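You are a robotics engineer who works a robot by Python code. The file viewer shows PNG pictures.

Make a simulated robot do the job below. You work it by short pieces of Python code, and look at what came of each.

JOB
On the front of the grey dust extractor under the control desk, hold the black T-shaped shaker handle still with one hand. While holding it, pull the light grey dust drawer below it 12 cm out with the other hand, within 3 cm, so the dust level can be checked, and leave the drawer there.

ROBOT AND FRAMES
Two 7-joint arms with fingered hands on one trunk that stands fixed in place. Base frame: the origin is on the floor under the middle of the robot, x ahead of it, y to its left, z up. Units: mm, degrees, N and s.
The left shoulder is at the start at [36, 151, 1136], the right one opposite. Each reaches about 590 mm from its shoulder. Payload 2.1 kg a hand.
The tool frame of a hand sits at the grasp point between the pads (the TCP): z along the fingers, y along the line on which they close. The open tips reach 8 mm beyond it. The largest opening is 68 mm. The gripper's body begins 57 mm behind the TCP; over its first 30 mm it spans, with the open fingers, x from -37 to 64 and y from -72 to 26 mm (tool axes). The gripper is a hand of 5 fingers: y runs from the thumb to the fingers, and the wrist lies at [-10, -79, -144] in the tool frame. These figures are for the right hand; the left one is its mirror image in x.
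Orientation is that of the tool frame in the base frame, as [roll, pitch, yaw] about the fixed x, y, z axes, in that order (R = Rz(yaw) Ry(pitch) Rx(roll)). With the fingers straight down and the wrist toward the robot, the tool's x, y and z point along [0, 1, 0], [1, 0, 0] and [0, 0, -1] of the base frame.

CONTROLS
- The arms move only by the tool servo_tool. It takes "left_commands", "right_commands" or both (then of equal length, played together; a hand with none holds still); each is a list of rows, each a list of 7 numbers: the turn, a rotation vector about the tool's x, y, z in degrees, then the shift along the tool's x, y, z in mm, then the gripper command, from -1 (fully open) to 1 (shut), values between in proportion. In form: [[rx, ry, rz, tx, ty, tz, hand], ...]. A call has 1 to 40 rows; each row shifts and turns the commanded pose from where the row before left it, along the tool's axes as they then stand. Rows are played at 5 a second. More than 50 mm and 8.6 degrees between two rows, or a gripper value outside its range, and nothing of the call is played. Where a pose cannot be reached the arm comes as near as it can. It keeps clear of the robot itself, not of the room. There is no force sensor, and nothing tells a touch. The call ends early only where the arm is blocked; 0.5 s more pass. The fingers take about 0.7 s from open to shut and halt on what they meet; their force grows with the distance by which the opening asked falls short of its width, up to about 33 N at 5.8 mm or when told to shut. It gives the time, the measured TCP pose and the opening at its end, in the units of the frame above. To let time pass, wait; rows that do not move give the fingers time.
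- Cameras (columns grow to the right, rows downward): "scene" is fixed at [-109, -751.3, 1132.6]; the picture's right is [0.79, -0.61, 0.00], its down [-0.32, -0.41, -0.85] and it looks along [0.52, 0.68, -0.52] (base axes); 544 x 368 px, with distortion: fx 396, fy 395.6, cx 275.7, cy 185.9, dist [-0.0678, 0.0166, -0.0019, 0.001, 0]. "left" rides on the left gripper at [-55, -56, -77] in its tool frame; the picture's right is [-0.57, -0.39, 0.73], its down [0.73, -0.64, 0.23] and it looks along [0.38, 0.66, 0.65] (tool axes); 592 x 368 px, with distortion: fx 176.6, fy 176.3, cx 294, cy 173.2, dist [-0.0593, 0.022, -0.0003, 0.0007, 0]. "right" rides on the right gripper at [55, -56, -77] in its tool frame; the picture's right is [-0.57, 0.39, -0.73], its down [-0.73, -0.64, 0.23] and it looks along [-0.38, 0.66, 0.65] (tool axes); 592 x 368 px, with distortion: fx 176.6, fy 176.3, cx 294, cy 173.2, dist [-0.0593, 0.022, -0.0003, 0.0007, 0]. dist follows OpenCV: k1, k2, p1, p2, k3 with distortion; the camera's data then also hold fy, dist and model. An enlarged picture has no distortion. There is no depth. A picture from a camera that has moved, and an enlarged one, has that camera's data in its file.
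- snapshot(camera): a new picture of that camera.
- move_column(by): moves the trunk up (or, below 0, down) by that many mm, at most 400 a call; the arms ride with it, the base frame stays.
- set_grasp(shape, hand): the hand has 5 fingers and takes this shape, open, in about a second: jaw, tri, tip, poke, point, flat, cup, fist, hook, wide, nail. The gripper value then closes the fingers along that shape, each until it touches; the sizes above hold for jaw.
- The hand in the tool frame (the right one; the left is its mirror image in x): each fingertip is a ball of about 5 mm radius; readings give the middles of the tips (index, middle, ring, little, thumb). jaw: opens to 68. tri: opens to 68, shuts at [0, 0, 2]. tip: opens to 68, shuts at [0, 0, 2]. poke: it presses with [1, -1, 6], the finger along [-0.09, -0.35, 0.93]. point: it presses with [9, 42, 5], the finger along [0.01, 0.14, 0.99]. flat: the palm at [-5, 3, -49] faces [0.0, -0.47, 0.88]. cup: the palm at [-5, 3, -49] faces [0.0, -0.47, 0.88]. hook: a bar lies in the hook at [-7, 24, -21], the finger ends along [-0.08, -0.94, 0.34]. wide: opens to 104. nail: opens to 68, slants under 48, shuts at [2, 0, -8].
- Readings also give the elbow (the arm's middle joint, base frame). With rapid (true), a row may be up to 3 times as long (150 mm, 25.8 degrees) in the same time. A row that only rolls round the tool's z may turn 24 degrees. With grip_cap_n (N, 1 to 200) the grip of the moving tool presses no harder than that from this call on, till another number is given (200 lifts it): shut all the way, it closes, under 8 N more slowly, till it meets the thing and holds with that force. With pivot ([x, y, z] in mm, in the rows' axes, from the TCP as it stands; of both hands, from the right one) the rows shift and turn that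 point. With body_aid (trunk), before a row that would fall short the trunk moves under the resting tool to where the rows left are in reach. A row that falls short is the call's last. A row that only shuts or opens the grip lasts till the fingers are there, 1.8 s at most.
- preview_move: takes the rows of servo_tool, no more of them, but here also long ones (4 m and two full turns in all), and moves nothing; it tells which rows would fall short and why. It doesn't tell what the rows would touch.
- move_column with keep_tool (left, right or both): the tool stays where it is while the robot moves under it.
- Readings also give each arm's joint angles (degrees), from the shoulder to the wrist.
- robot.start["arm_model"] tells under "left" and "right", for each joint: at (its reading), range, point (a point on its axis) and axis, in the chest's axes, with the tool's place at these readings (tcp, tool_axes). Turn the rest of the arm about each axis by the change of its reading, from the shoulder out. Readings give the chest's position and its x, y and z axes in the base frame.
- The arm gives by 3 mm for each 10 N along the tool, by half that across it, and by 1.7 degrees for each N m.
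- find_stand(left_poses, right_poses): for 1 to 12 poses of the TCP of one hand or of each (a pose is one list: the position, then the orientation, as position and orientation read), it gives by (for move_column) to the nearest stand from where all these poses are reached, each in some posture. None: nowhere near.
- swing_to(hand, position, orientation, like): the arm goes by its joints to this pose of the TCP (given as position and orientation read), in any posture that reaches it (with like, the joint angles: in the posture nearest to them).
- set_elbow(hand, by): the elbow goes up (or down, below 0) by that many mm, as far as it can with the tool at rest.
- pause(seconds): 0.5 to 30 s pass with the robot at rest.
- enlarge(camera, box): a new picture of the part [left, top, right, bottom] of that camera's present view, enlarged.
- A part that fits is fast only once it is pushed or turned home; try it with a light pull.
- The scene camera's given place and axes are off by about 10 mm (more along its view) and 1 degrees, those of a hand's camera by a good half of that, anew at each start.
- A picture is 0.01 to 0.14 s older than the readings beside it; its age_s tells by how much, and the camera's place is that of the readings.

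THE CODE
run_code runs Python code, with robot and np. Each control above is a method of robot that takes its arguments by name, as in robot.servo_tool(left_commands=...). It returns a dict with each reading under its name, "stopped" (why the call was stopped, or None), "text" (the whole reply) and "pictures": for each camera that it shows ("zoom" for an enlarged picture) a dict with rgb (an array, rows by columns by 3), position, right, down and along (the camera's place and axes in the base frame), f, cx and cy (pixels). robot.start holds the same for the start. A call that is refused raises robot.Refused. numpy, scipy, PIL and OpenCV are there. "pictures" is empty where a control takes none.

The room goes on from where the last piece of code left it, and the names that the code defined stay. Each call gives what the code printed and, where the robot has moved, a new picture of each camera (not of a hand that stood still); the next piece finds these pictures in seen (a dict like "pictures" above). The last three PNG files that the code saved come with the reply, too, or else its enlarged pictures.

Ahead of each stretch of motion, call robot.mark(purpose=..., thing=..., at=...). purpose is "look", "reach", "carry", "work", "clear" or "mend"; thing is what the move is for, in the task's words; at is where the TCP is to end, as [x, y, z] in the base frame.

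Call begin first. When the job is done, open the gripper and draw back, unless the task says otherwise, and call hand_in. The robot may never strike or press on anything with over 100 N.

Request:
begin()

```text
The code runs in /workdir/runs/start0.
t: 0.0
left_position: [298.5, -9.9, 942.2]
left_orientation: [-179.9, -0.1, 90.0]
left_opening: 68.1
left_shape: jaw
left_fingertips: [[-4.5, 37.8, 2.0], [7.2, 38.2, 3.0], [18.2, 38.7, 0.3], [28.5, 37.2, -13.0], [0.9, -39.4, 1.0]]
left_joint angles: [23.3, -7.3, -40.7, 124.6, -18.6, -114.1, 30.4]
left_elbow: [125.6, 107.8, 940.8]
right_position: [180.5, -240.4, 848.9]
right_orientation: [-179.9, 0.0, 90.0]
right_opening: 67.4
right_shape: jaw
right_fingertips: [[4.5, 38.2, 1.9], [-7.0, 38.2, 3.0], [-17.6, 38.6, 0.0], [-27.9, 37.5, -12.8], [-0.4, -39.1, 0.8]]
right_joint angles: [-54.1, 35.5, 23.4, 142.3, 26.4, -50.9, 19.7]
right_elbow: [-96.8, -285.8, 1025.3]
trunk travel left (down, up): [-376.0, 527.0]
chest position: [17.5, -2.1, 1137.6]
chest axes: [[0.9972, 0.0003, -0.0742], [-0.0002, 1.0, 0.0016], [0.0742, -0.0016, 0.9972]]
at 0 s; pictures: scene, right, left
```

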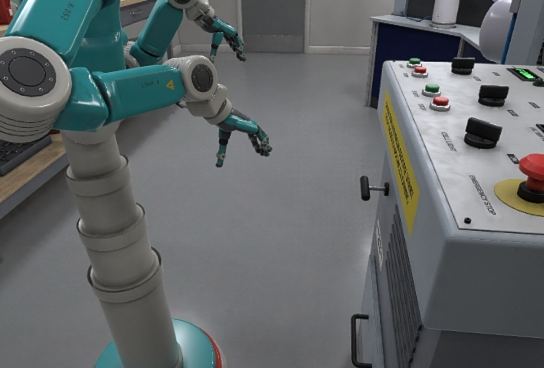

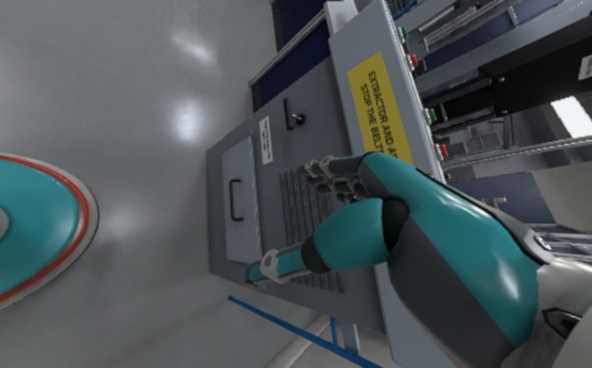

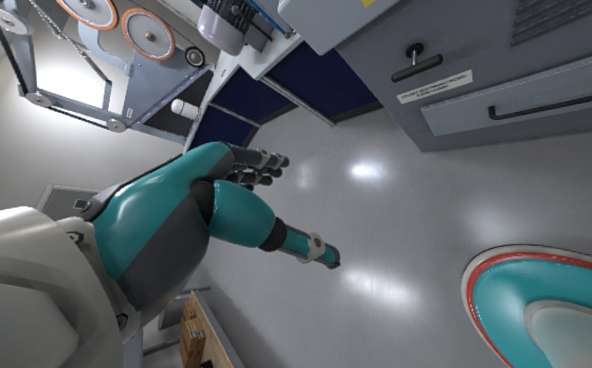

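```python
import json
print(robot.start.keys())
for k,v in robot.start.items():
    if k not in ('pictures','text'): print(k, v)
for c,p in robot.start['pictures'].items():
    print(c,{k:(v if k!='rgb' else v.shape) for k,v in p.items()})
from PIL import Image
Z={}
def zoom(cam,box,name):
    r=robot.enlarge(camera=cam,box=box)
    p=r['pictures']['zoom']; Z[name]=p
    Image.fromarray(p['rgb']).save(name+'.png')
    print(name,{k:(v if k!='rgb' else v.shape) for k,v in p.items()})
zoom('scene',[320,150,440,240],'s1')
zoom('scene',[300,270,440,368],'s2')
zoom('right',[190,70,370,300],'r1')
```

```text
dict_keys(['stopped', 'text', 't', 'left_position', 'left_orientation', 'left_opening', 'left_shape', 'left_fingertips', 'left_joint angles', 'left_elbow', 'right_position', 'right_orientation', 'right_opening', 'right_shape', 'right_fingertips', 'right_joint angles', 'right_elbow', 'trunk travel left (down, up)', 'chest position', 'chest axes', 'pictures', 'arm_model'])
stopped None
t 0.0
left_position [298.5, -9.9, 942.2]
left_orientation [-179.9, -0.1, 90.0]
left_opening 68.1
left_shape jaw
left_fingertips [[-4.5, 37.8, 2.0], [7.2, 38.2, 3.0], [18.2, 38.7, 0.3], [28.5, 37.2, -13.0], [0.9, -39.4, 1.0]]
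left_joint angles [23.3, -7.3, -40.7, 124.6, -18.6, -114.1, 30.4]
left_elbow [125.6, 107.8, 940.8]
right_position [180.5, -240.4, 848.9]
right_orientation [-179.9, 0.0, 90.0]
right_opening 67.4
right_shape jaw
right_fingertips [[4.5, 38.2, 1.9], [-7.0, 38.2, 3.0], [-17.6, 38.6, 0.0], [-27.9, 37.5, -12.8], [-0.4, -39.1, 0.8]]
right_joint angles [-54.1, 35.5, 23.4, 142.3, 26.4, -50.9, 19.7]
right_elbow [-96.8, -285.8, 1025.3]
trunk travel left (down, up) [-376.0, 527.0]
chest position [17.5, -2.1, 1137.6]
chest axes [[0.9972, 0.0003, -0.0742], [-0.0002, 1.0, 0.0016], [0.0742, -0.0016, 0.9972]]
arm_model {'left': {'at': [23.33, -7.3, -40.73, 124.58, -18.64, -114.14, 30.37], 'range': [[-66.0, 170.0], [-23.0, 147.0], [-147.0, 147.0], [2.0, 144.0], [-164.0, 164.0], [-115.0, 115.0], [-172.0, 172.0]], 'point': [[17.8, 93.5, 0.0], [17.8, 152.7, -0.1], [43.7, 144.3, -59.7], [120.8, 108.2, -189.2], [159.3, 66.6, -149.4], [203.3, 3.6, -35.9], [239.6, 3.5, -77.2]], 'axis': [[-0.0001, -1.0, 0.0016], [0.9175, 0.0005, 0.3978], [-0.3946, 0.1286, 0.9098], [-0.6371, -0.7518, -0.17], [-0.3212, 0.4595, -0.828], [-0.3798, -0.8635, -0.3319], [-0.6602, 0.0017, 0.7511]], 'slides': [False, False, False, False, False, False, False], 'tcp': [293.1, -6.6, -173.3], 'tool_axes': [[0.0001, 1.0, -0.0022], [0.9972, 0.0001, 0.0753], [0.0753, -0.0022, -0.9972]]}, 'right': {'at': [-54.15, 35.48, 23.4, 142.33, 26.39, -50.86, 19.7], 'range': [[-66.0, 170.0], [-23.0, 147.0], [-147.0, 147.0], [2.0, 144.0], [-164.0, 164.0], [-115.0, 115.0], [-172.0, 172.0]], 'point': [[17.8, -89.8, 0.3], [17.8, -149.0, 0.4], [-25.4, -187.1, -30.9], [-107.8, -284.2, -119.3], [-41.2, -282.8, -138.4], [91.1, -246.9, -137.5], [127.4, -247.1, -178.8]], 'axis': [[-0.0001, -1.0, 0.0016], [-0.5873, 0.0014, 0.8094], [-0.6591, -0.5812, -0.4773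], [0.1979, -0.7463, 0.6355], [0.9651, 0.2617, 0.0068], [0.2534, -0.9406, 0.2261], [0.6601, -0.0027, -0.7512]], 'slides': [False, False, False, False, False, False, False], 'tcp': [180.9, -237.5, -275.0], 'tool_axes': [[-0.0002, 1.0, -0.0037], [0.9972, 0.0005, 0.0751], [0.0751, -0.0037, -0.9972]]}}
scene {'position': array([-109. , -751.3, 1132.6]), 'right': array([ 0.7936, -0.6085,  0.    ]), 'down': array([-0.3173, -0.4138, -0.8533]), 'along': array([ 0.5192,  0.6771, -0.5214]), 'f': 396.0, 'cx': 275.7, 'cy': 185.9, 'fy': 395.6, 'dist': array([-0.0678,  0.0166, -0.0019,  0.001 ,  0.    ]), 'model': 'radial', 'age_s': 0.039, 'rgb': (368, 544, 3)}
right {'position': array([ 123.7, -185.3,  926.7]), 'right': array([ 0.387 , -0.5673,  0.7269]), 'down': array([-0.6417, -0.7318, -0.2295]), 'along': array([ 0.6622, -0.3776, -0.6472]), 'f': 176.6, 'cx': 294.0, 'cy': 173.2, 'fy': 176.3, 'dist': array([-0.0593,  0.022 , -0.0003,  0.0007,  0.    ]), 'model': 'radial', 'age_s': 0.022, 'rgb': (368, 592, 3)}
left {'position': array([ 243.3,  -64.7, 1020. ]), 'right': array([-0.3867, -0.5656, -0.7284]), 'down': array([-0.6404,  0.733 , -0.2293]), 'along': array([ 0.6636,  0.3777, -0.6457]), 'f': 176.6, 'cx': 294.0, 'cy': 173.2, 'fy': 176.3, 'dist': array([-0.0593,  0.022 , -0.0003,  0.0007,  0.    ]), 'model': 'radial', 'age_s': 0.037, 'rgb': (368, 592, 3)}
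s1 {'position': array([-109. , -751.3, 1132.6]), 'right': array([ 0.7936, -0.6085,  0.    ]), 'down': array([-0.3173, -0.4138, -0.8533]), 'along': array([ 0.5192,  0.6771, -0.5214]), 'f': 1613.6, 'cx': -157.2, 'cy': 147.2, 'age_s': 0.039, 'rgb': (371, 544, 3)}
s2 {'position': array([-109. , -751.3, 1132.6]), 'right': array([ 0.7936, -0.6085,  0.    ]), 'down': array([-0.3173, -0.4138, -0.8533]), 'along': array([ 0.5192,  0.6771, -0.5214]), 'f': 1429.4, 'cx': -76.3, 'cy': -305.3, 'age_s': 0.039, 'rgb': (371, 544, 3)}
r1 {'position': array([ 123.7, -185.3,  926.7]), 'right': array([ 0.387 , -0.5673,  0.7269]), 'down': array([-0.6417, -0.7318, -0.2295]), 'along': array([ 0.6622, -0.3776, -0.6472]), 'f': 276.1, 'cx': 319.1, 'cy': 166.8, 'age_s': 0.022, 'rgb': (373, 592, 3)}
at 0 s; pictures: s1.png, s2.png, r1.png
```

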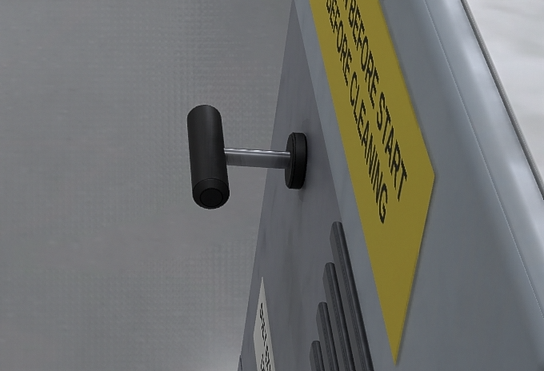

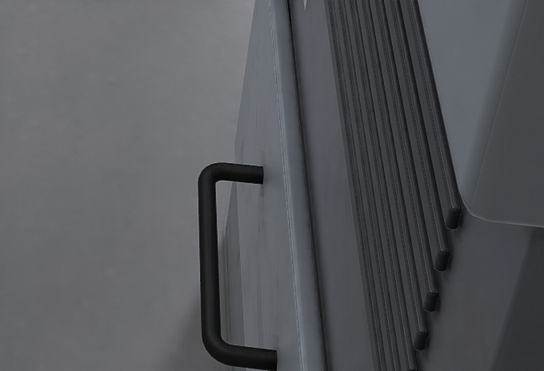

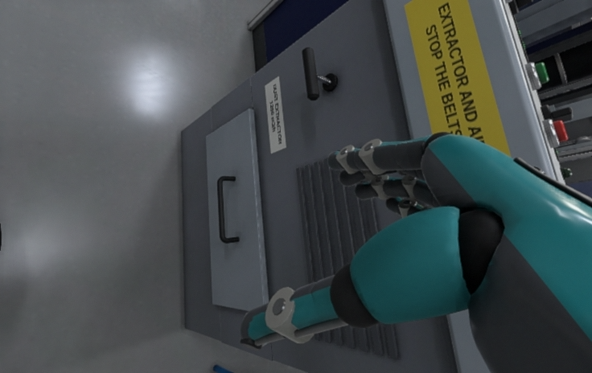

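```python
zoom('right',[265,85,325,145],'r2')
zoom('right',[205,165,275,235],'r3')
zoom('left',[375,25,475,105],'l1')
```

```text
r2 {'position': array([ 123.7, -185.3,  926.7]), 'right': array([ 0.387 , -0.5673,  0.7269]), 'down': array([-0.6417, -0.7318, -0.2295]), 'along': array([ 0.6622, -0.3776, -0.6472]), 'f': 1072.6, 'cx': 290.0, 'cy': 544.6, 'age_s': 0.022, 'rgb': (373, 592, 3)}
r3 {'position': array([ 123.7, -185.3,  926.7]), 'right': array([ 0.387 , -0.5673,  0.7269]), 'down': array([-0.6417, -0.7318, -0.2295]), 'along': array([ 0.6622, -0.3776, -0.6472]), 'f': 920.3, 'cx': 582.3, 'cy': 43.5, 'age_s': 0.022, 'rgb': (373, 592, 3)}
l1 {'position': array([ 243.3,  -64.7, 1020. ]), 'right': array([-0.3867, -0.5656, -0.7284]), 'down': array([-0.6404,  0.733 , -0.2293]), 'along': array([ 0.6636,  0.3777, -0.6457]), 'f': 778.0, 'cx': -299.7, 'cy': 679.7, 'age_s': 0.037, 'rgb': (373, 592, 3)}
at 0 s; pictures: r2.png, r3.png, l1.png
```

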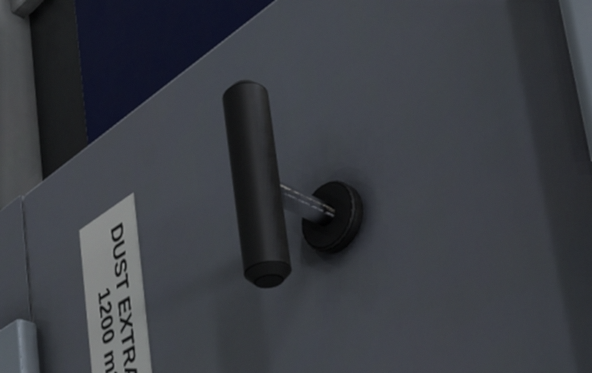

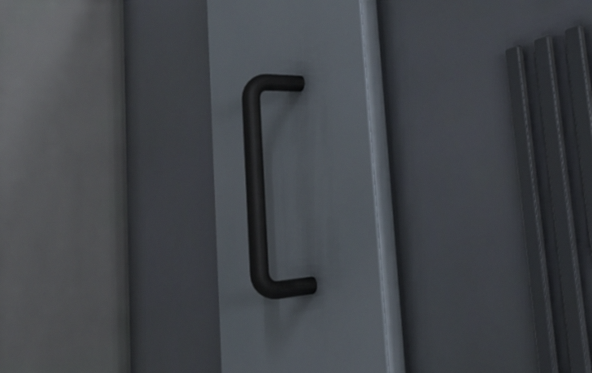

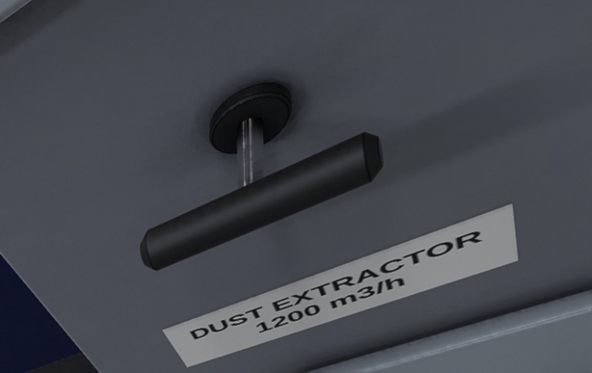

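```python
zoom('left',[400,40,592,170],'l2')
zoom('scene',[300,40,544,368],'s3')
zoom('right',[190,100,290,290],'r4')
```

```text
l2 {'position': array([ 243.3,  -64.7, 1020. ]), 'right': array([-0.3867, -0.5656, -0.7284]), 'down': array([-0.6404,  0.733 , -0.2293]), 'along': array([ 0.6636,  0.3777, -0.6457]), 'f': 487.4, 'cx': -260.1, 'cy': 381.6, 'age_s': 0.037, 'rgb': (373, 592, 3)}
s3 {'position': array([-109. , -751.3, 1132.6]), 'right': array([ 0.7936, -0.6085,  0.    ]), 'down': array([-0.3173, -0.4138, -0.8533]), 'along': array([ 0.5192,  0.6771, -0.5214]), 'f': 430.6, 'cx': 229.4, 'cy': 163.7, 'age_s': 0.039, 'rgb': (371, 544, 3)}
r4 {'position': array([ 123.7, -185.3,  926.7]), 'right': array([ 0.387 , -0.5673,  0.7269]), 'down': array([-0.6417, -0.7318, -0.2295]), 'along': array([ 0.6622, -0.3776, -0.6472]), 'f': 335.3, 'cx': 402.1, 'cy': 142.8, 'age_s': 0.022, 'rgb': (373, 592, 3)}
at 0 s; pictures: l2.png, s3.png, r4.png
```

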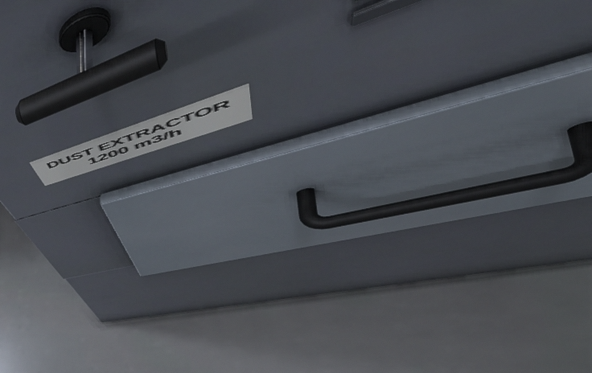

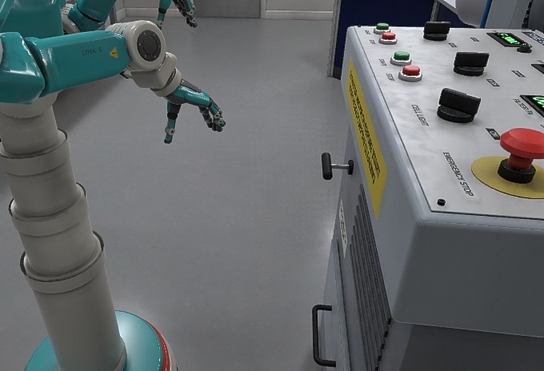

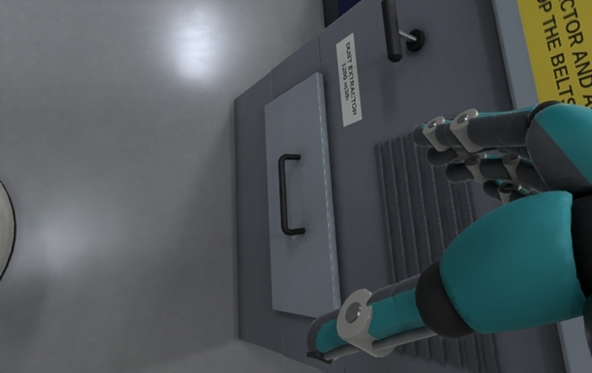

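```python
import cv2
def ray(p,u,v):
    if 'dist' in p and p.get('dist') is not None:
        K=np.array([[p['f'],0,p['cx']],[0,p.get('fy',p['f']),p['cy']],[0,0,1.]])
        x,y=cv2.undistortPointsIter(np.array([[[u,v]]],float),K,np.array(p['dist']),None,None,(3,100,1e-9))[0,0]
    else:
        x=(u-p['cx'])/p['f']; y=(v-p['cy'])/p['f']
    d=x*p['right']+y*p['down']+p['along']
    return np.array(p['position'],float), d/np.linalg.norm(d)
def tri(obs):
    A=np.zeros((3,3));b=np.zeros(3);rs=[]
    for n,u,v in obs:
        o,d=ray(Z[n] if isinstance(n,str) else n,u,v);M=np.eye(3)-np.outer(d,d);A+=M;b+=M@o;rs.append((o,M))
    X=np.linalg.solve(A,b)
    return X,[round(float(np.linalg.norm(M@(X-o))),1) for o,M in rs]
def proj(p,X):
    d=np.array(X,float)-p['position']
    x,y,z=d@p['right'],d@p['down'],d@p['along']
    x/=z;y/=z
    if p.get('dist') is not None:
        k1,k2,p1,p2,k3=p['dist'];r2=x*x+y*y;s=1+k1*r2+k2*r2*r2+k3*r2**3
        x,y=x*s+2*p1*x*y+p2*(r2+2*x*x),y*s+p1*(r2+2*y*y)+2*p2*x*y
    return np.array([p['f']*x+p['cx'],p.get('fy',p['f'])*y+p['cy']])
np.set_printoptions(precision=1,suppress=True)
P={}
for n,o in dict(
 Tr=[('s1',210,197),('r2',268,280),('l1',375,154)],
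 Tl=[('s1',203,113),('r2',244,89),('l1',147,251)],
 Tbase=[('s1',291,161),('r2',329,216),('l1',250,125)],
 Dl_root=[('s2',263,175),('r3',302,83),('l2',306,193)],
 Dr_root=[('s2',276,360),('r3',314,286),('l2',582,130)],
 Dl=[('s2',207,172),('r3',251,83),('l2',309,224)],
 Dr=[('s2',211,353),('r3',262,290),('l2',590,172)],
 lab_tl=[('r2',134,193),('l1',163,329),('s1',262,275)],
 drawer_tl=[('r4',322,72),('l2',101,194)],
 drawer_bl=[('r4',265,106),('l2',140,275)],
 cab_bl=[('r4',235,99),('l2',103,321)],
 lab_tr=[('r4',361,121),('l2',250,83)],
).items():
    P[n],e=tri(o);print(n,P[n],e, [tri([o[i],o[j]])[0] for i in range(len(o)) for j in range(i)])
```

```text
Tr [ 510.1 -275.   636.5] [4.3, 2.2, 5.7] [array([ 516. , -274.7,  635.4]), array([ 509.4, -275.9,  635.7]), array([ 498.1, -269.4,  646.2])]
Tl [ 576.6 -209.3  637.1] [5.1, 4.0, 6.7] [array([ 587. , -206.7,  633.9]), array([ 575.7, -211.3,  636. ]), array([ 556.7, -204.1,  651.6])]
Tbase [ 577.4 -277.4  636.6] [3.8, 3.6, 6.4] [array([ 583.8, -277.1,  636.1]), array([ 576.9, -278.2,  634.7]), array([ 560.6, -270.4,  649. ])]
Dl_root [ 485.  -351.5  315.8] [11.7, 2.4, 9.7] [array([ 492.6, -352.5,  312.6]), array([ 485. , -352.4,  317.5]), array([ 470.8, -342.4,  333.9])]
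Dr_root [ 378.6 -453.3  320.7] [12.4, 4.0, 8.6] [array([ 382.6, -455.4,  321.2]), array([ 380.3, -453.3,  321.9]), array([ 371.4, -448.2,  324.4])]
Dl [ 458.3 -324.9  313.7] [10.8, 4.4, 6.6] [array([ 464.4, -325. ,  309.9]), array([ 458.8, -326.3,  316.6]), array([ 448.8, -319.5,  323.4])]
Dr [ 352.3 -424.9  319.4] [11.6, 4.0, 7.6] [array([ 356.7, -426.4,  318.3]), array([ 353.6, -425.5,  321.3]), array([ 344.9, -418.8,  326.2])]
lab_tl [ 643.1 -222.9  492.8] [3.1, 7.7, 6.4] [array([ 621. , -217.3,  512.1]), array([ 653.6, -221. ,  489. ]), array([ 642.1, -224.3,  492.4])]
drawer_tl [ 583.8 -241.8  422.1] [0.9, 0.9] [array([ 583.8, -241.8,  422.1])]
drawer_bl [ 580.2 -236.4  194.8] [1.1, 1.1] [array([ 580.2, -236.4,  194.8])]
cab_bl [ 641.2 -183.5    8.6] [1.5, 1.5] [array([ 641.2, -183.5,    8.6])]
lab_tr [ 511.4 -338.4  499.5] [1.2, 1.2] [array([ 511.4, -338.4,  499.5])]
at 0 s; pictures: none, as the robot has not moved
```

```python
zoom('scene',[195,105,285,175],'s4')
zoom('scene',[190,10,270,70],'s5')
zoom('right',[300,0,460,170],'r5')
S=robot.start
from scipy.spatial.transform import Rotation as Rot
def RM(o): return Rot.from_euler('xyz',o,degrees=True).as_matrix()
for h,n in (('right','s4'),('left','s5')):
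    R=RM(S[h+'_orientation'])
    for t in S[h+'_fingertips']:
        X=np.array(S[h+'_position'])+R@np.array(t);print(h,X,proj(Z[n],X))
```

```text
s4 {'position': array([-109. , -751.3, 1132.6]), 'right': array([ 0.8, -0.6,  0. ]), 'down': array([-0.3, -0.4, -0.9]), 'along': array([ 0.5,  0.7, -0.5]), 'f': 2087.1, 'cx': 461.3, 'cy': 428.5, 'age_s': 0.039, 'rgb': (371, 544, 3)}
s5 {'position': array([-109. , -751.3, 1132.6]), 'right': array([ 0.8, -0.6,  0. ]), 'down': array([-0.3, -0.4, -0.9]), 'along': array([ 0.5,  0.7, -0.5]), 'f': 2370.6, 'cx': 549.9, 'cy': 1068.7, 'age_s': 0.039, 'rgb': (371, 544, 3)}
r5 {'position': array([ 123.7, -185.3,  926.7]), 'right': array([ 0.4, -0.6,  0.7]), 'down': array([-0.6, -0.7, -0.2]), 'along': array([ 0.7, -0.4, -0.6]), 'f': 371.9, 'cx': 108.1, 'cy': 379.8, 'age_s': 0.022, 'rgb': (373, 592, 3)}
right [ 218.7 -235.9  846.9] [294.  198.9]
right [ 218.7 -247.4  845.8] [314.2 214.4]
right [ 219.1 -258.   848.8] [334. 217.]
right [ 218.  -268.3  861.6] [348.8 191.6]
right [ 141.4 -240.8  848.2] [ 86.9 268. ]
left [336.3 -14.4 940.1] [278.7 263.8]
left [336.7  -2.7 939.1] [262.3 260.4]
left [337.2   8.3 941.9] [246.8 246.7]
left [335.7  18.6 955.2] [225.6 203.5]
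left [259.1  -9.  941.3] [ 73.2 289.8]
at 0 s; pictures: s4.png, s5.png, r5.png
```

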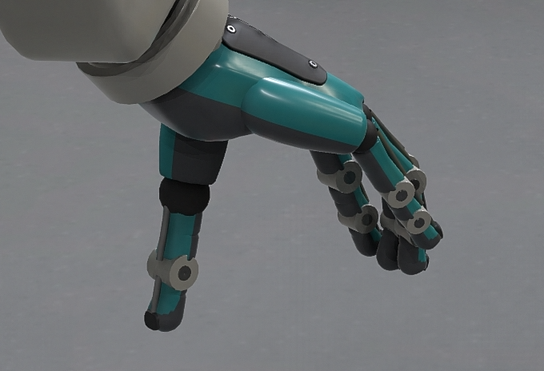

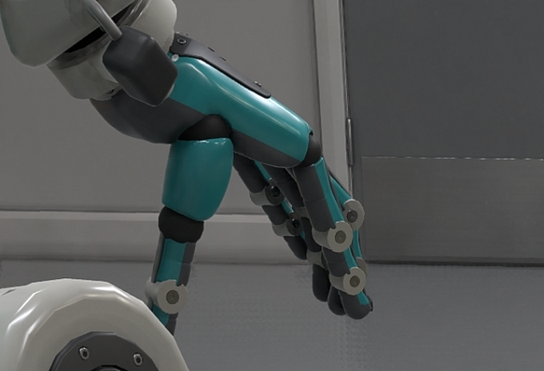

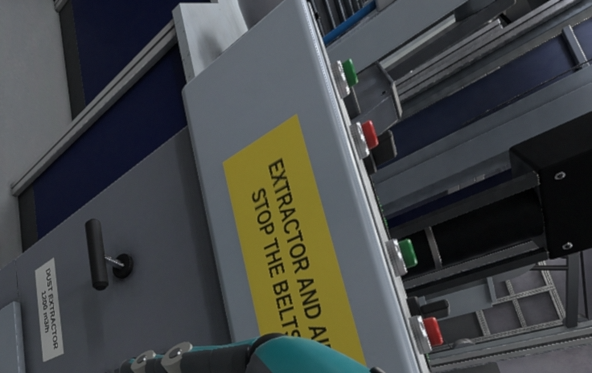

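```python
zoom('left',[260,0,420,100],'l3')
zoom('scene',[365,50,485,250],'s6')
zoom('scene',[350,220,544,368],'s7')
```

```text
l3 {'position': array([ 243.3,  -64.7, 1020. ]), 'right': array([-0.4, -0.6, -0.7]), 'down': array([-0.6,  0.7, -0.2]), 'along': array([ 0.7,  0.4, -0.6]), 'f': 621.4, 'cx': 128.4, 'cy': 634.3, 'age_s': 0.037, 'rgb': (373, 592, 3)}
s6 {'position': array([-109. , -751.3, 1132.6]), 'right': array([ 0.8, -0.6,  0. ]), 'down': array([-0.3, -0.4, -0.9]), 'along': array([ 0.5,  0.7, -0.5]), 'f': 718.6, 'cx': 19.1, 'cy': 252.0, 'age_s': 0.039, 'rgb': (371, 544, 3)}
s7 {'position': array([-109. , -751.3, 1132.6]), 'right': array([ 0.8, -0.6,  0. ]), 'down': array([-0.3, -0.4, -0.9]), 'along': array([ 0.5,  0.7, -0.5]), 'f': 939.7, 'cx': -142.4, 'cy': -81.5, 'age_s': 0.039, 'rgb': (371, 544, 3)}
at 0 s; pictures: l3.png, s6.png, s7.png
```

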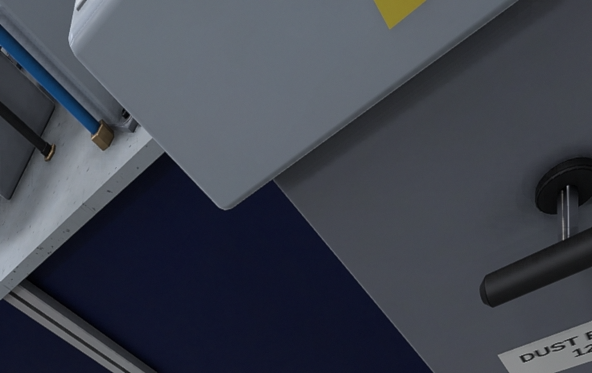

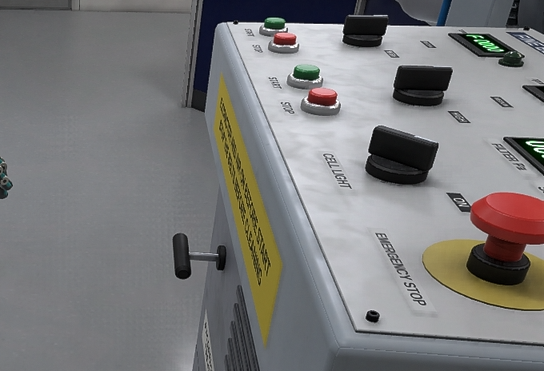

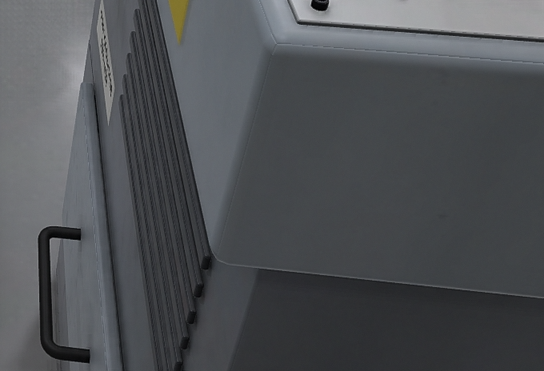

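```python
zoom('right',[230,140,370,300],'r6')
zoom('left',[240,135,360,285],'l4')
for h,n in (('right','r6'),('left','l4')):
    R=RM(S[h+'_orientation'])
    for t in S[h+'_fingertips']:
        X=np.array(S[h+'_position'])+R@np.array(t);print(h,X,proj(Z[n],X))
```

```text
r6 {'position': array([ 123.7, -185.3,  926.7]), 'right': array([ 0.4, -0.6,  0.7]), 'down': array([-0.6, -0.7, -0.2]), 'along': array([ 0.7, -0.4, -0.6]), 'f': 399.6, 'cx': 282.1, 'cy': 76.1, 'age_s': 0.022, 'rgb': (373, 592, 3)}
l4 {'position': array([ 243.3,  -64.7, 1020. ]), 'right': array([-0.4, -0.6, -0.7]), 'down': array([-0.6,  0.7, -0.2]), 'along': array([ 0.7,  0.4, -0.6]), 'f': 429.0, 'cx': 281.1, 'cy': 93.8, 'age_s': 0.037, 'rgb': (373, 592, 3)}
right [ 218.7 -235.9  846.9] [304.5  59.3]
right [ 218.7 -247.4  845.8] [320.2  84.9]
right [ 219.1 -258.   848.8] [343.2 104. ]
right [ 218.  -268.3  861.6] [388.8 120.6]
right [ 141.4 -240.8  848.2] [192.4 302.4]
left [336.3 -14.4 940.1] [260.9  79.6]
left [336.7  -2.7 939.1] [242.8 106.8]
left [337.2   8.3 941.9] [217.9 128.3]
left [335.7  18.6 955.2] [167.6 147.1]
left [259.1  -9.  941.3] [383.9 347.8]
at 0 s; pictures: r6.png, l4.png
```

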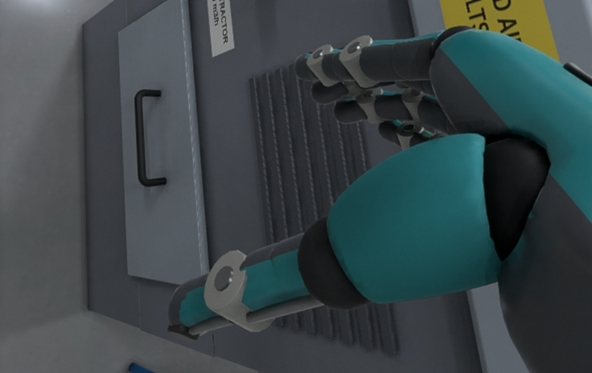

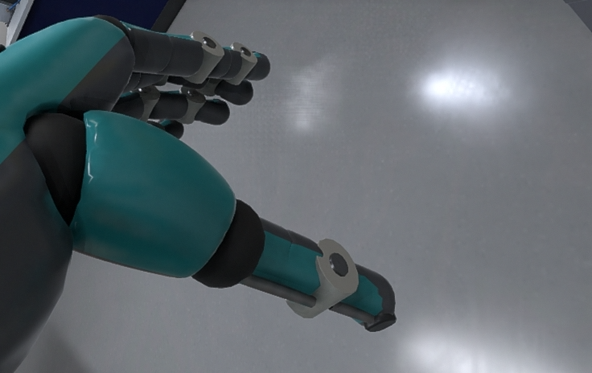

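```python
from scipy.optimize import least_squares
camof=lambda n:{'s':0,'r':1,'l':2}[n[0]]
def corr(p,c):
    # c: 6 corrections in camera axes (mm, deg)
    B=np.array([p['right'],p['down'],p['along']]).T
    B2=B@Rot.from_rotvec(np.radians(c[3:])).as_matrix()
    q=dict(p);q['position']=p['position']+B@c[:3];q['right'],q['down'],q['along']=B2.T
    return q
known=[]
def addtips(h,n,uv,S=S):
    R=RM(S[h+'_orientation'])
    for t,u in zip(S[h+'_fingertips'],uv):
        if u is not None: known.append((n,np.array(S[h+'_position'])+R@np.array(t),np.array(u,float)))
addtips('right','s4',[(366,243),(390,258),(411,262),(428,235),(167,317)])
addtips('left','s5',[(357,307),(338,303),(321,290),(300,248),None])
addtips('right','r6',[(306,68),(323,92),(346,111),(390,131),(189,303)])
addtips('left','l4',[(257,67),(240,92),(216,112),(172,129),(373,300)])
OBS=dict(
 Tr=[('s1',210,197),('r2',268,280),('l1',376,153)],
 Tl=[('s1',203,113),('r2',244,89),('l1',146,251)],
 Tbase=[('s1',291,161),('r2',329,216),('l1',250,125)],
 Dl_root=[('s2',263,175),('r3',302,83),('l2',306,193)],
 Dr_root=[('s2',276,360),('r3',314,286),('l2',582,130)],
 Dl=[('s2',207,172),('r3',251,83),('l2',309,224)],
 Dr=[('s2',211,353),('r3',262,290)],
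 lab_tl=[('r2',134,193),('l1',163,329),('s1',262,275)],
 lab_bl=[('r2',79,230),('l1',188,367)],
 drawer_tl=[('r4',322,72),('l2',101,194)],
 drawer_bl=[('r4',265,106),('l2',140,275)],
 cab_bl=[('r4',235,99),('l2',103,321)],
 lab_tr=[('r4',361,121),('l2',250,83)],
 lab_br=[('r4',343,127),('l2',252,119)],
 y_bl=[('r5',222,162),('l3',390,29),('s6',217,112)],
 y_tl=[('r5',297,114),('s6',222,72)],
 desk_bl=[('r5',183,90),('l3',226,210)],
 g1=[('r5',350,72),('s6',274,22)],
 r1=[('r5',371,134),('s6',285,38)],
 g2=[('r5',409,253),('s6',306,71)],
 r2=[('r5',434,331),('s6',322,94)],
)
names=list(OBS)
def fit():
    x0=np.concatenate([np.zeros(18),np.concatenate([tri(OBS[n])[0] for n in names])])
    def res(x):
        C=x[:18].reshape(3,6);X=dict(zip(names,x[18:].reshape(-1,3)));r=[]
        r+=list(C[0]/[10,10,15,1,1,1]);r+=list(C[1]/[6,6,6,.6,.6,.6]);r+=list(C[2]/[6,6,6,.6,.6,.6])
        for n,Xk,u in known: r+=list((proj(corr(Z[n],C[camof(n)]),Xk)-u)/4)
        for k in names:
            w=2.5 if k in('Tl','Tbase','desk_bl','Dl','Dr','y_bl') else 1.5
            for n,u,v in OBS[k]: r+=list((proj(corr(Z[n],C[camof(n)]),X[k])-[u,v])/w)
        for a,b in (('Tr','Tl'),('Tr','Tbase'),('Dl_root','Dr_root'),('Dl','Dr'),('Dl','Dl_root'),('lab_tl','lab_tr'),('lab_bl','lab_br')): r.append((X[a][2]-X[b][2])/1)
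        for a,b in (('drawer_tl','drawer_bl'),('lab_tl','lab_bl'),('lab_tr','lab_br'),('y_bl','y_tl')): r+=list((X[a][:2]-X[b][:2])/1.5)
        r.append(X['cab_bl'][2]/4)
        return np.array(r)
    s=least_squares(res,x0,loss='soft_l1')
    return s.x[:18].reshape(3,6),dict(zip(names,s.x[18:].reshape(-1,3))),s
C,X,s=fit()
print(np.round(C,2),s.cost)
for k in names: print(k,X[k],[proj(corr(Z[n],C[camof(n)]),X[k])-[u,v] for n,u,v in OBS[k]])
for a,b in (('Tr','Tl'),('Dr_root','Dl_root'),('Dr','Dl'),('lab_tr','lab_tl'),('Dr_root','drawer_tl'),('lab_tr','cab_bl'),('r2','g1')):
    d=X[b]-X[a];print(a,b,np.linalg.norm(d[:2]),np.degrees(np.arctan2(d[1],d[0])))
```

```text
[[-10.3 -13.   -2.    0.   -1.2   0.4]
 [  0.2  -2.9  -3.   -0.1  -0.3  -0.6]
 [  0.7   4.7  -8.2  -0.1   0.1  -0.2]] 20.56388189067887
Tr [ 481.8 -263.2  658.5] [array([ 0.7, -0.2]), array([ 0.5, -0.6]), array([0.8, 0.9])]
Tl [ 543.7 -200.6  658.8] [array([-0. ,  2.5]), array([1.1, 0.1]), array([-0.4,  1.3])]
Tbase [ 545.7 -265.   658.2] [array([-0.3, -0.7]), array([-0.8, -0.4]), array([ 0.1, -1.2])]
Dl_root [ 458.3 -337.9  349.3] [array([-0.3, -0.2]), array([-0.5,  0.8]), array([-0.8, -1.5])]
Dr_root [ 359.  -437.2  349.6] [array([-0.5,  0.9]), array([-0.7, -0.6]), array([-0.4, -1.6])]
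Dl [ 431.3 -312.   349. ] [array([ 0.3, -1.7]), array([1. , 0.1]), array([1.4, 1.7])]
Dr [ 333.2 -409.7  349. ] [array([ 0.9, -0.8]), array([-0.8,  0.8])]
lab_tl [ 605.  -213.5  522.5] [array([-0.3, -0.3]), array([0.3, 0.1]), array([ 0.3, -0. ])]
lab_bl [ 604.8 -213.4  472. ] [array([-0. ,  0.2]), array([-0.2, -0.1])]
drawer_tl [ 566.4 -237.   438.4] [array([ 0.7, -0.4]), array([-0.4,  1. ])]
drawer_bl [ 566.7 -235.9  205.7] [array([0.6, 0.9]), array([ 0.6, -0.2])]
cab_bl [ 634.9 -184.7    0.4] [array([0.2, 1.2]), array([-0.5,  0.2])]
lab_tr [ 492.2 -327.8  522.3] [array([ 1.1, -1.1]), array([0.2, 0.3])]
lab_br [ 492.5 -327.6  472. ] [array([0.7, 0.2]), array([0.3, 0.3])]
y_bl [ 553.2 -226.6  817.9] [array([0.6, 0.6]), array([-1.2, -0.5]), array([-2.6, 17.2])]
y_tl [ 553.2 -226.5  888.3] [array([-0.2,  0.3]), array([-0. , -0.6])]
desk_bl [ 637.1 -146.1  789.9] [array([-1.3, -0.3]), array([-0.1, -0.6])]
g1 [ 634.4 -229.   930.6] [array([ 0.2, -0.2]), array([0.1, 0.6])]
r1 [ 584.9 -279.5  931.7] [array([-0.1,  0.1]), array([-0. , -0.2])]
g2 [ 499.5 -364.3  932.6] [array([-0.1,  0.1]), array([-0. , -0.3])]
r2 [ 450.6 -413.7  933.4] [array([ 0.2, -0.2]), array([0. , 0.3])]
Tr Tl 88.05340375038126 45.295188335053574
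Dr_root Dl_root 140.40430506044243 44.99325593950501
Dr Dl 138.41288162688187 44.886644578935325
lab_tr lab_tl 160.61914518208957 45.37088042982097
Dr_root drawer_tl 288.22094843111705 43.98304016187417
lab_tr cab_bl 202.126965106577 45.07845194490131
r2 g1 260.62013013290243 45.134879650251214
at 0 s; pictures: none, as the robot has not moved
```

```python
U=np.array([1,1,0])/2**.5;N=np.array([1,-1,0])/2**.5;EZ=np.array([0,0,1.])
def W(u,n,z): return u*U+n*N+z*EZ
def UNZ(p): return np.array([p@U,p@N,p[2]])
def Rt(a,yaw=0):
    a=np.radians(a);z=np.cos(a)*N-np.sin(a)*EZ;y=np.sin(a)*N+np.cos(a)*EZ
    return Rot.from_euler('z',yaw,degrees=True).as_matrix()@np.array([np.cross(y,z),y,z]).T
def pose(p,R): return [float(v) for v in list(p)+list(Rot.from_matrix(R).as_euler('xyz',degrees=True))]
T=(X['Tr']+X['Tl'])/2;D=(X['Dr']+X['Dl'])/2
print(UNZ(T),UNZ(D))
for k in names: print(k,UNZ(X[k]))
for aL in (10,30,50):
    r=robot.find_stand(left_poses=[pose(T,Rt(aL))]);print('L',aL,r['text'])
for aR in (30,45,60,75):
    r=robot.find_stand(right_poses=[pose(D,Rt(aR)),pose(D-120*N,Rt(aR))]);print('R',aR,r['text'])
for aL in (20,40):
  for aR in (45,60):
    r=robot.find_stand(left_poses=[pose(T,Rt(aL))],right_poses=[pose(D,Rt(aR)),pose(D-120*N,Rt(aR))]);print('LR',aL,aR,r['text'])
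```

```text
[198.6 526.5 658.6] [ 15.1 525.4 349. ]
Tr [154.6 526.8 658.5]
Tl [242.6 526.3 658.8]
Tbase [198.5 573.2 658.2]
Dl_root [ 85.1 563.  349.3]
Dr_root [-55.3 563.  349.6]
Dl [ 84.3 525.6 349. ]
Dr [-54.1 525.3 349. ]
lab_tl [276.8 578.8 522.5]
lab_bl [276.8 578.6 472. ]
drawer_tl [232.9 568.1 438.4]
drawer_bl [233.9 567.5 205.7]
cab_bl [318.3 579.6   0.4]
lab_tr [116.2 579.8 522.3]
lab_br [116.6 579.9 472. ]
y_bl [231.  551.4 817.9]
y_tl [231.  551.4 888.3]
desk_bl [347.2 553.8 789.9]
g1 [286.7 610.5 930.6]
r1 [216.  611.2 931.7]
g2 [ 95.6 610.8 932.6]
r2 [ 26.1 611.1 933.4]
L 10 by: None
L 30 by: None
L 50 by: None
R 30 by: None
R 45 by: None
R 60 by: None
R 75 by: None
LR 20 45 by: None
LR 20 60 by: None
LR 40 45 by: None
LR 40 60 by: None
at 0 s; pictures: scene
```

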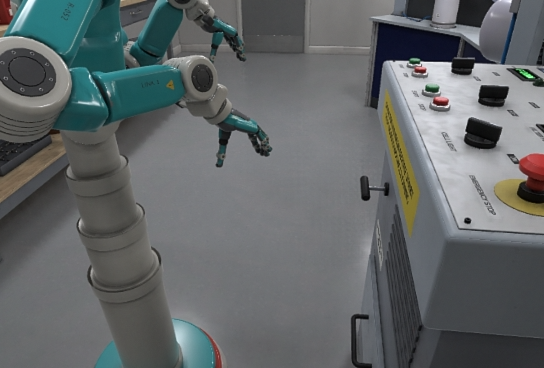

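```python
import time
def cur(h,S_=None):
    S_=S_ or last
    return np.array(S_[h+'_position'],float),RM(S_[h+'_orientation'])
last=S
def row(p0,R0,p1,R1,g):
    return [float(v) for v in list(np.degrees(Rot.from_matrix(R0.T@R1).as_rotvec()))+list(R0.T@(p1-p0))+[g]]
p0,R0=cur('left')
r=robot.preview_move(left_commands=[row(p0,R0,T,Rt(40),-1)]);print(r['text'])
p0,R0=cur('right')
r=robot.preview_move(right_commands=[row(p0,R0,D,Rt(70),-1)]);print(r['text'])
t=time.time()
for aR in (60,75,90,105):
  for yaw in (0,20):
    r=robot.find_stand(right_poses=[pose(D,Rt(aR,yaw))]);print('R',aR,yaw,r['text'])
for aR in (0,30,60):
    r=robot.find_stand(right_poses=[pose(T,Rt(aR))]);print('RT',aR,r['text'])
print(time.time()-t)
```

```text
left hand would fall short: row 1 (row 1: the arm is stretched; short by 192.0 mm and 31.0 degrees; no clear posture reaches the last pose from here; with body_aid the robot looks for a place from which the rows are in reach)
left fingertips at the last pose, as now bent (base frame): [[529.0, -252.0, 688.0], [538.0, -246.0, 688.0], [544.0, -236.0, 690.0], [543.0, -221.0, 697.0], [496.0, -214.0, 629.0]]
right hand would fall short: row 1 (row 1: the arm is stretched; short by 304.0 mm and 27.0 degrees; the last pose is in reach with the trunk moved by -350.0 mm; with body_aid the robot looks for a place from which the rows are in reach)
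right fingertips at the last pose, as now bent (base frame): [[410.0, -383.0, 361.0], [404.0, -392.0, 360.0], [395.0, -399.0, 363.0], [384.0, -402.0, 374.0], [356.0, -335.0, 335.0]]
R 60 0 by: None
R 60 20 by: None
R 75 0 by: None
R 75 20 by: None
R 90 0 by: None
R 90 20 by: None
R 105 0 by: None
R 105 20 by: None
RT 0 by: None
RT 30 by: -300.0
RT 60 by: -300.0
2.1599314212799072
at 0 s; pictures: scene
```

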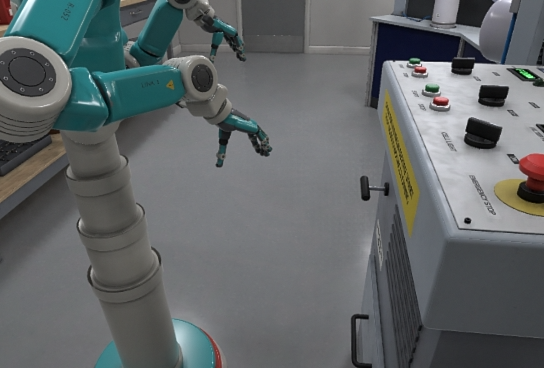

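```python
import re
def pv(h,p,R):
    p0,R0=cur(h)
    r=robot.preview_move(**{h+'_commands':[row(p0,R0,p,R,-1)]})
    t=r['text'].split('\n')[0]
    m=re.search(r'degrees; (.*?)(; with body_aid|$)',t)
    return m.group(1) if m else t
for a in (20,35,50,65,80):
    for yaw in (-20,0,20):
        print('L',a,yaw,pv('left',T,Rt(a,yaw)))
for a in (35,50,60,70,80,90):
    for yaw in (0,15):
        print('R',a,yaw,pv('right',D,Rt(a,yaw)))
```

```text
L 20 -20 no clear posture reaches the last pose from here
L 20 0 no clear posture reaches the last pose from here
L 20 20 no clear posture reaches the last pose from here
L 35 -20 no clear posture reaches the last pose from here
L 35 0 no clear posture reaches the last pose from here
L 35 20 no clear posture reaches the last pose from here
L 50 -20 no clear posture reaches the last pose from here
L 50 0 no clear posture reaches the last pose from here
L 50 20 no clear posture reaches the last pose from here
L 65 -20 no clear posture reaches the last pose from here
L 65 0 no clear posture reaches the last pose from here
L 65 20 no clear posture reaches the last pose from here
L 80 -20 no clear posture reaches the last pose from here
L 80 0 no clear posture reaches the last pose from here
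L 80 20 no clear posture reaches the last pose from here
R 35 0 no clear posture reaches the last pose from here
R 35 15 no clear posture reaches the last pose from here
R 50 0 no clear posture reaches the last pose from here
R 50 15 no clear posture reaches the last pose from here
R 60 0 the last pose is in reach with the trunk moved by -350.0 mm
R 60 15 the last pose is in reach with the trunk moved by -350.0 mm
R 70 0 the last pose is in reach with the trunk moved by -350.0 mm
R 70 15 the last pose is in reach with the trunk moved by -350.0 mm
R 80 0 the last pose is in reach with the trunk moved by -350.0 mm
R 80 15 the last pose is in reach with the trunk moved by -350.0 mm
R 90 0 the last pose is in reach with the trunk moved by -350.0 mm
R 90 15 the last pose is in reach with the trunk moved by -350.0 mm
at 0 s; pictures: scene
```

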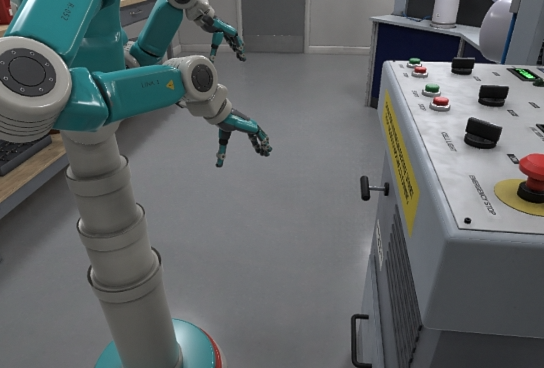

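```python
AM=S['arm_model']
def fk(h,q,pts=False):
    m=AM[h];R=np.eye(3);t=np.zeros(3);out=[]
    for i in range(7):
        a=np.array(m['axis'][i]);a=a/np.linalg.norm(a);p=np.array(m['point'][i])
        out.append(R@p+t)
        Ri=Rot.from_rotvec(a*np.radians(q[i]-m['at'][i])).as_matrix()
        t=R@(p-Ri@p)+t;R=R@Ri
    p=R@np.array(m['tcp'])+t;Rr=R@np.array(m['tool_axes']).T
    return (p,Rr,out) if pts else (p,Rr)
for h in ('left','right'):
    m=AM[h];pt=np.array(m['point']);print(h,np.linalg.norm(pt[3]-pt[1]),np.linalg.norm(pt[5]-pt[3]),np.linalg.norm(np.array(m['tcp'])-pt[5]))
    A=np.array(m['tool_axes']);print(A@(pt[5]-m['tcp']),np.round(A@np.array(m['axis'][6]),3).tolist())
    for e in (2,10,20,30,40,50):
        q=list(m['at']);q[3]=e;o=fk(h,q,True)[2];print(e,np.linalg.norm(o[5]-o[1]))
    Rc=np.array(S['chest axes']).T
    print(Rc@fk(h,m['at'])[0]+S['chest position'],S[h+'_position'])
# envelope probing: hand axis along direction d
def Rdir(h,el,az):
    # tool whose wrist->tcp line points el below horizontal at azimuth az
    return Rt(el+28.7,az+45)
def maxreach(h,o,el,az,lo=400,hi=800):
    d=np.array([np.cos(np.radians(el))*np.cos(np.radians(az)),np.cos(np.radians(el))*np.sin(np.radians(az)),-np.sin(np.radians(el))])
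    best=None
    for _ in range(7):
        mid=(lo+hi)/2;t=pv(h,o+d*mid,Rdir(h,el,az))
        if 'trunk moved by' in t or 'would fall' not in t and 'no clear' not in t and 'lean' not in t: lo=mid;best=t
        else: hi=mid
    return lo,o+d*lo,best
for el,az in ((20,-40),(30,0),(60,0),(45,60)):
    print(el,az,maxreach('left',np.array([60,151,790.]),el,az))
```

```text
left 219.88192285861064 203.09677496208548 164.45923507057913
[   9.9  -79.2 -143.8] [-0.0, -0.602, -0.799]
2 420.7381447681726
10 422.7453878330395
20 422.36255047470513
30 418.7703804532419
40 411.9963494487441
50 402.0922758111717
[296.9  -8.3 943. ] [298.5, -9.9, 942.2]
right 219.9602009455347 203.1840052760059 164.49513670622608
[  -9.9  -79.2 -143.8] [-0.0, 0.602, 0.799]
2 420.9101664493688
10 422.91319052329146
20 422.52392592572824
30 418.9240932904665
40 412.14122266330276
50 402.2271995634059
[ 177.5 -239.1  849.6] [180.5, -240.4, 848.9]
20 -40 (606.25, array([ 496.4, -215.2,  582.7]), 'the last pose is in reach with the trunk moved by -350.0 mm')
30 0 (615.625, array([593.1, 151. , 482.2]), 'the last pose is in reach with the trunk moved by -350.0 mm')
60 0 (609.375, array([364.7, 151. , 262.3]), 'the last pose is in reach with the trunk moved by -350.0 mm')
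45 60 (600.0, array([272.1, 518.4, 365.7]), 'the last pose is in reach with the trunk moved by -350.0 mm')
at 0 s; pictures: scene
```

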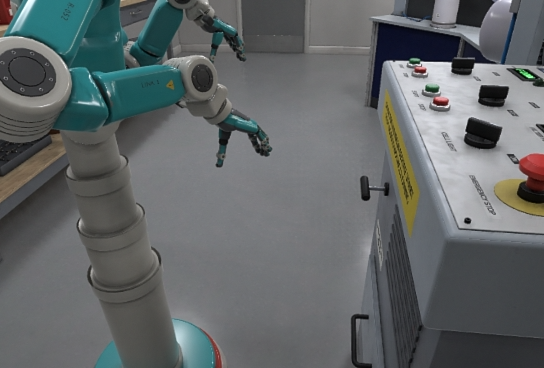

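```python
robot.mark(purpose='reach',thing='shaker handle and dust drawer (lower the trunk)',at=[298,-10,566])
last=robot.move_column(by=-376)
print(last['text'])
```

```text
t: 4.4
left_position: [300.2, -10.1, 608.0]
left_orientation: [-177.0, 0.0, 89.9]
left_opening: 68.1
left_shape: jaw
left_fingertips: [[-4.5, 37.8, 2.0], [7.2, 38.2, 3.0], [18.2, 38.7, 0.3], [28.5, 37.2, -13.0], [0.9, -39.4, 1.0]]
left_joint angles: [21.3, -12.3, -43.4, 132.7, -31.0, -114.4, 22.5]
left_elbow: [119.2, 88.9, 604.2]
left hand out of reach, approached as far as the arm can: row 1 (row 1: the arm would meet the robot's body; short by 56.0 mm and 0.0 degrees)
right_position: [169.5, -240.3, 511.0]
right_orientation: [-172.7, 0.0, 90.0]
right_opening: 67.4
right_shape: jaw
right_fingertips: [[4.5, 38.2, 1.9], [-7.0, 38.2, 3.0], [-17.6, 38.6, 0.0], [-27.9, 37.5, -12.8], [-0.4, -39.1, 0.8]]
right_joint angles: [-56.2, 33.3, 25.5, 143.5, 26.0, -45.7, 18.5]
right_elbow: [-80.6, -278.6, 741.4]
trunk travel left (down, up): [-56.0, 847.0]
chest position: [64.7, -1.0, 819.6]
chest axes: [[0.9587, 0.0005, -0.2843], [0.0, 1.0, 0.0016], [0.2843, -0.0016, 0.9587]]
the right hand was carried 10.0 mm aside
at 4 s; pictures: scene, right, left
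```

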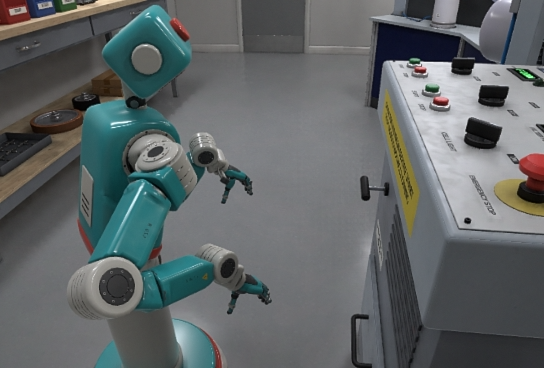

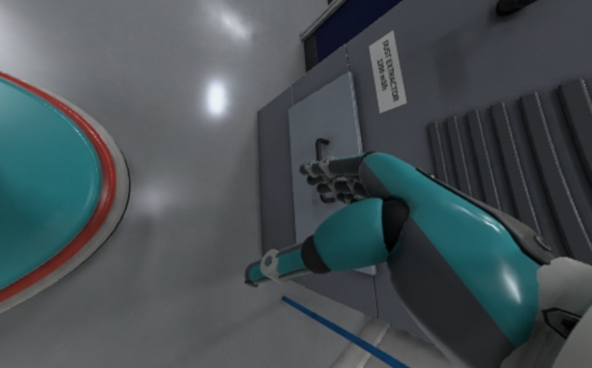

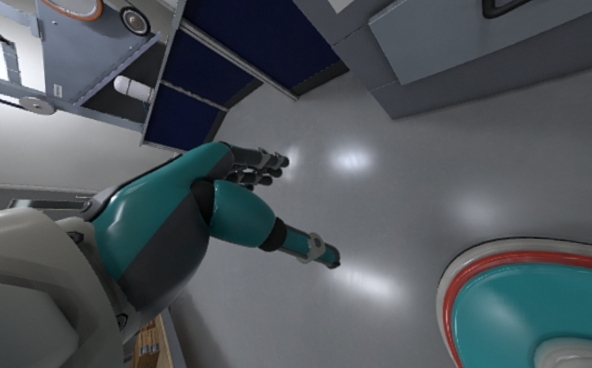

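```python
S1=last
zoom('scene',[210,260,290,325],'s8')
zoom('scene',[205,155,275,215],'s9')
zoom('right',[250,10,430,170],'r7')
for h,n in (('right','s8'),('left','s9')):
    R=RM(S1[h+'_orientation'])
    for t in S1[h+'_fingertips']:
        Xk=np.array(S1[h+'_position'])+R@np.array(t);print(h,Xk,proj(corr(Z[n],C[0]),Xk))
for k in ('lab_tl','lab_bl','lab_tr','lab_br','drawer_tl','drawer_bl','cab_bl','Dl_root','Dl'): print(k,proj(corr(Z['r7'],C[1]),X[k]))
```

```text
s8 {'position': array([-109. , -751.3, 1132.6]), 'right': array([ 0.8, -0.6,  0. ]), 'down': array([-0.3, -0.4, -0.9]), 'along': array([ 0.5,  0.7, -0.5]), 'f': 2207.0, 'cx': 417.2, 'cy': -414.9, 'age_s': 0.023, 'rgb': (371, 544, 3)}
s9 {'position': array([-109. , -751.3, 1132.6]), 'right': array([ 0.8, -0.6,  0. ]), 'down': array([-0.3, -0.4, -0.9]), 'along': array([ 0.5,  0.7, -0.5]), 'f': 2440.9, 'cx': 492.6, 'cy': 190.8, 'age_s': 0.023, 'rgb': (371, 544, 3)}
r7 {'position': array([ 124.6, -186.3,  596.7]), 'right': array([ 0.5, -0.6,  0.7]), 'down': array([-0.7, -0.7, -0.1]), 'along': array([ 0.6, -0.4, -0.7]), 'f': 395.8, 'cx': 189.2, 'cy': 380.2, 'age_s': 0.039, 'rgb': (373, 592, 3)}
right [ 207.1 -235.8  504.3] [331.7 203.2]
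right [ 207.  -247.3  503.2] [348.8 223.7]
right [ 207.8 -257.9  506.1] [366.5 234.4]
right [ 208.3 -268.2  518.9] [382.9 226.5]
right [ 130.6 -240.7  515.2] [164.  288.4]
left [337.8 -14.7 604. ] [343.6 235.5]
left [338.2  -3.  603. ] [328.9 225.4]
left [338.9   8.  605.7] [315.4 208.6]
left [338.1  18.3 619. ] [298.7 172. ]
left [260.8  -9.1 609.1] [174.2 283.2]
lab_tl [420.2  50.5]
lab_bl [362.3  89.9]
lab_tr [447.3 224.8]
lab_br [383.4 248.3]
drawer_tl [328.9 146.7]
drawer_bl [176.3 239.8]
cab_bl [107.2 243.1]
Dl_root [264.8 314.4]
Dl [242.2 309.2]
at 4 s; pictures: s8.png, s9.png, r7.png
```

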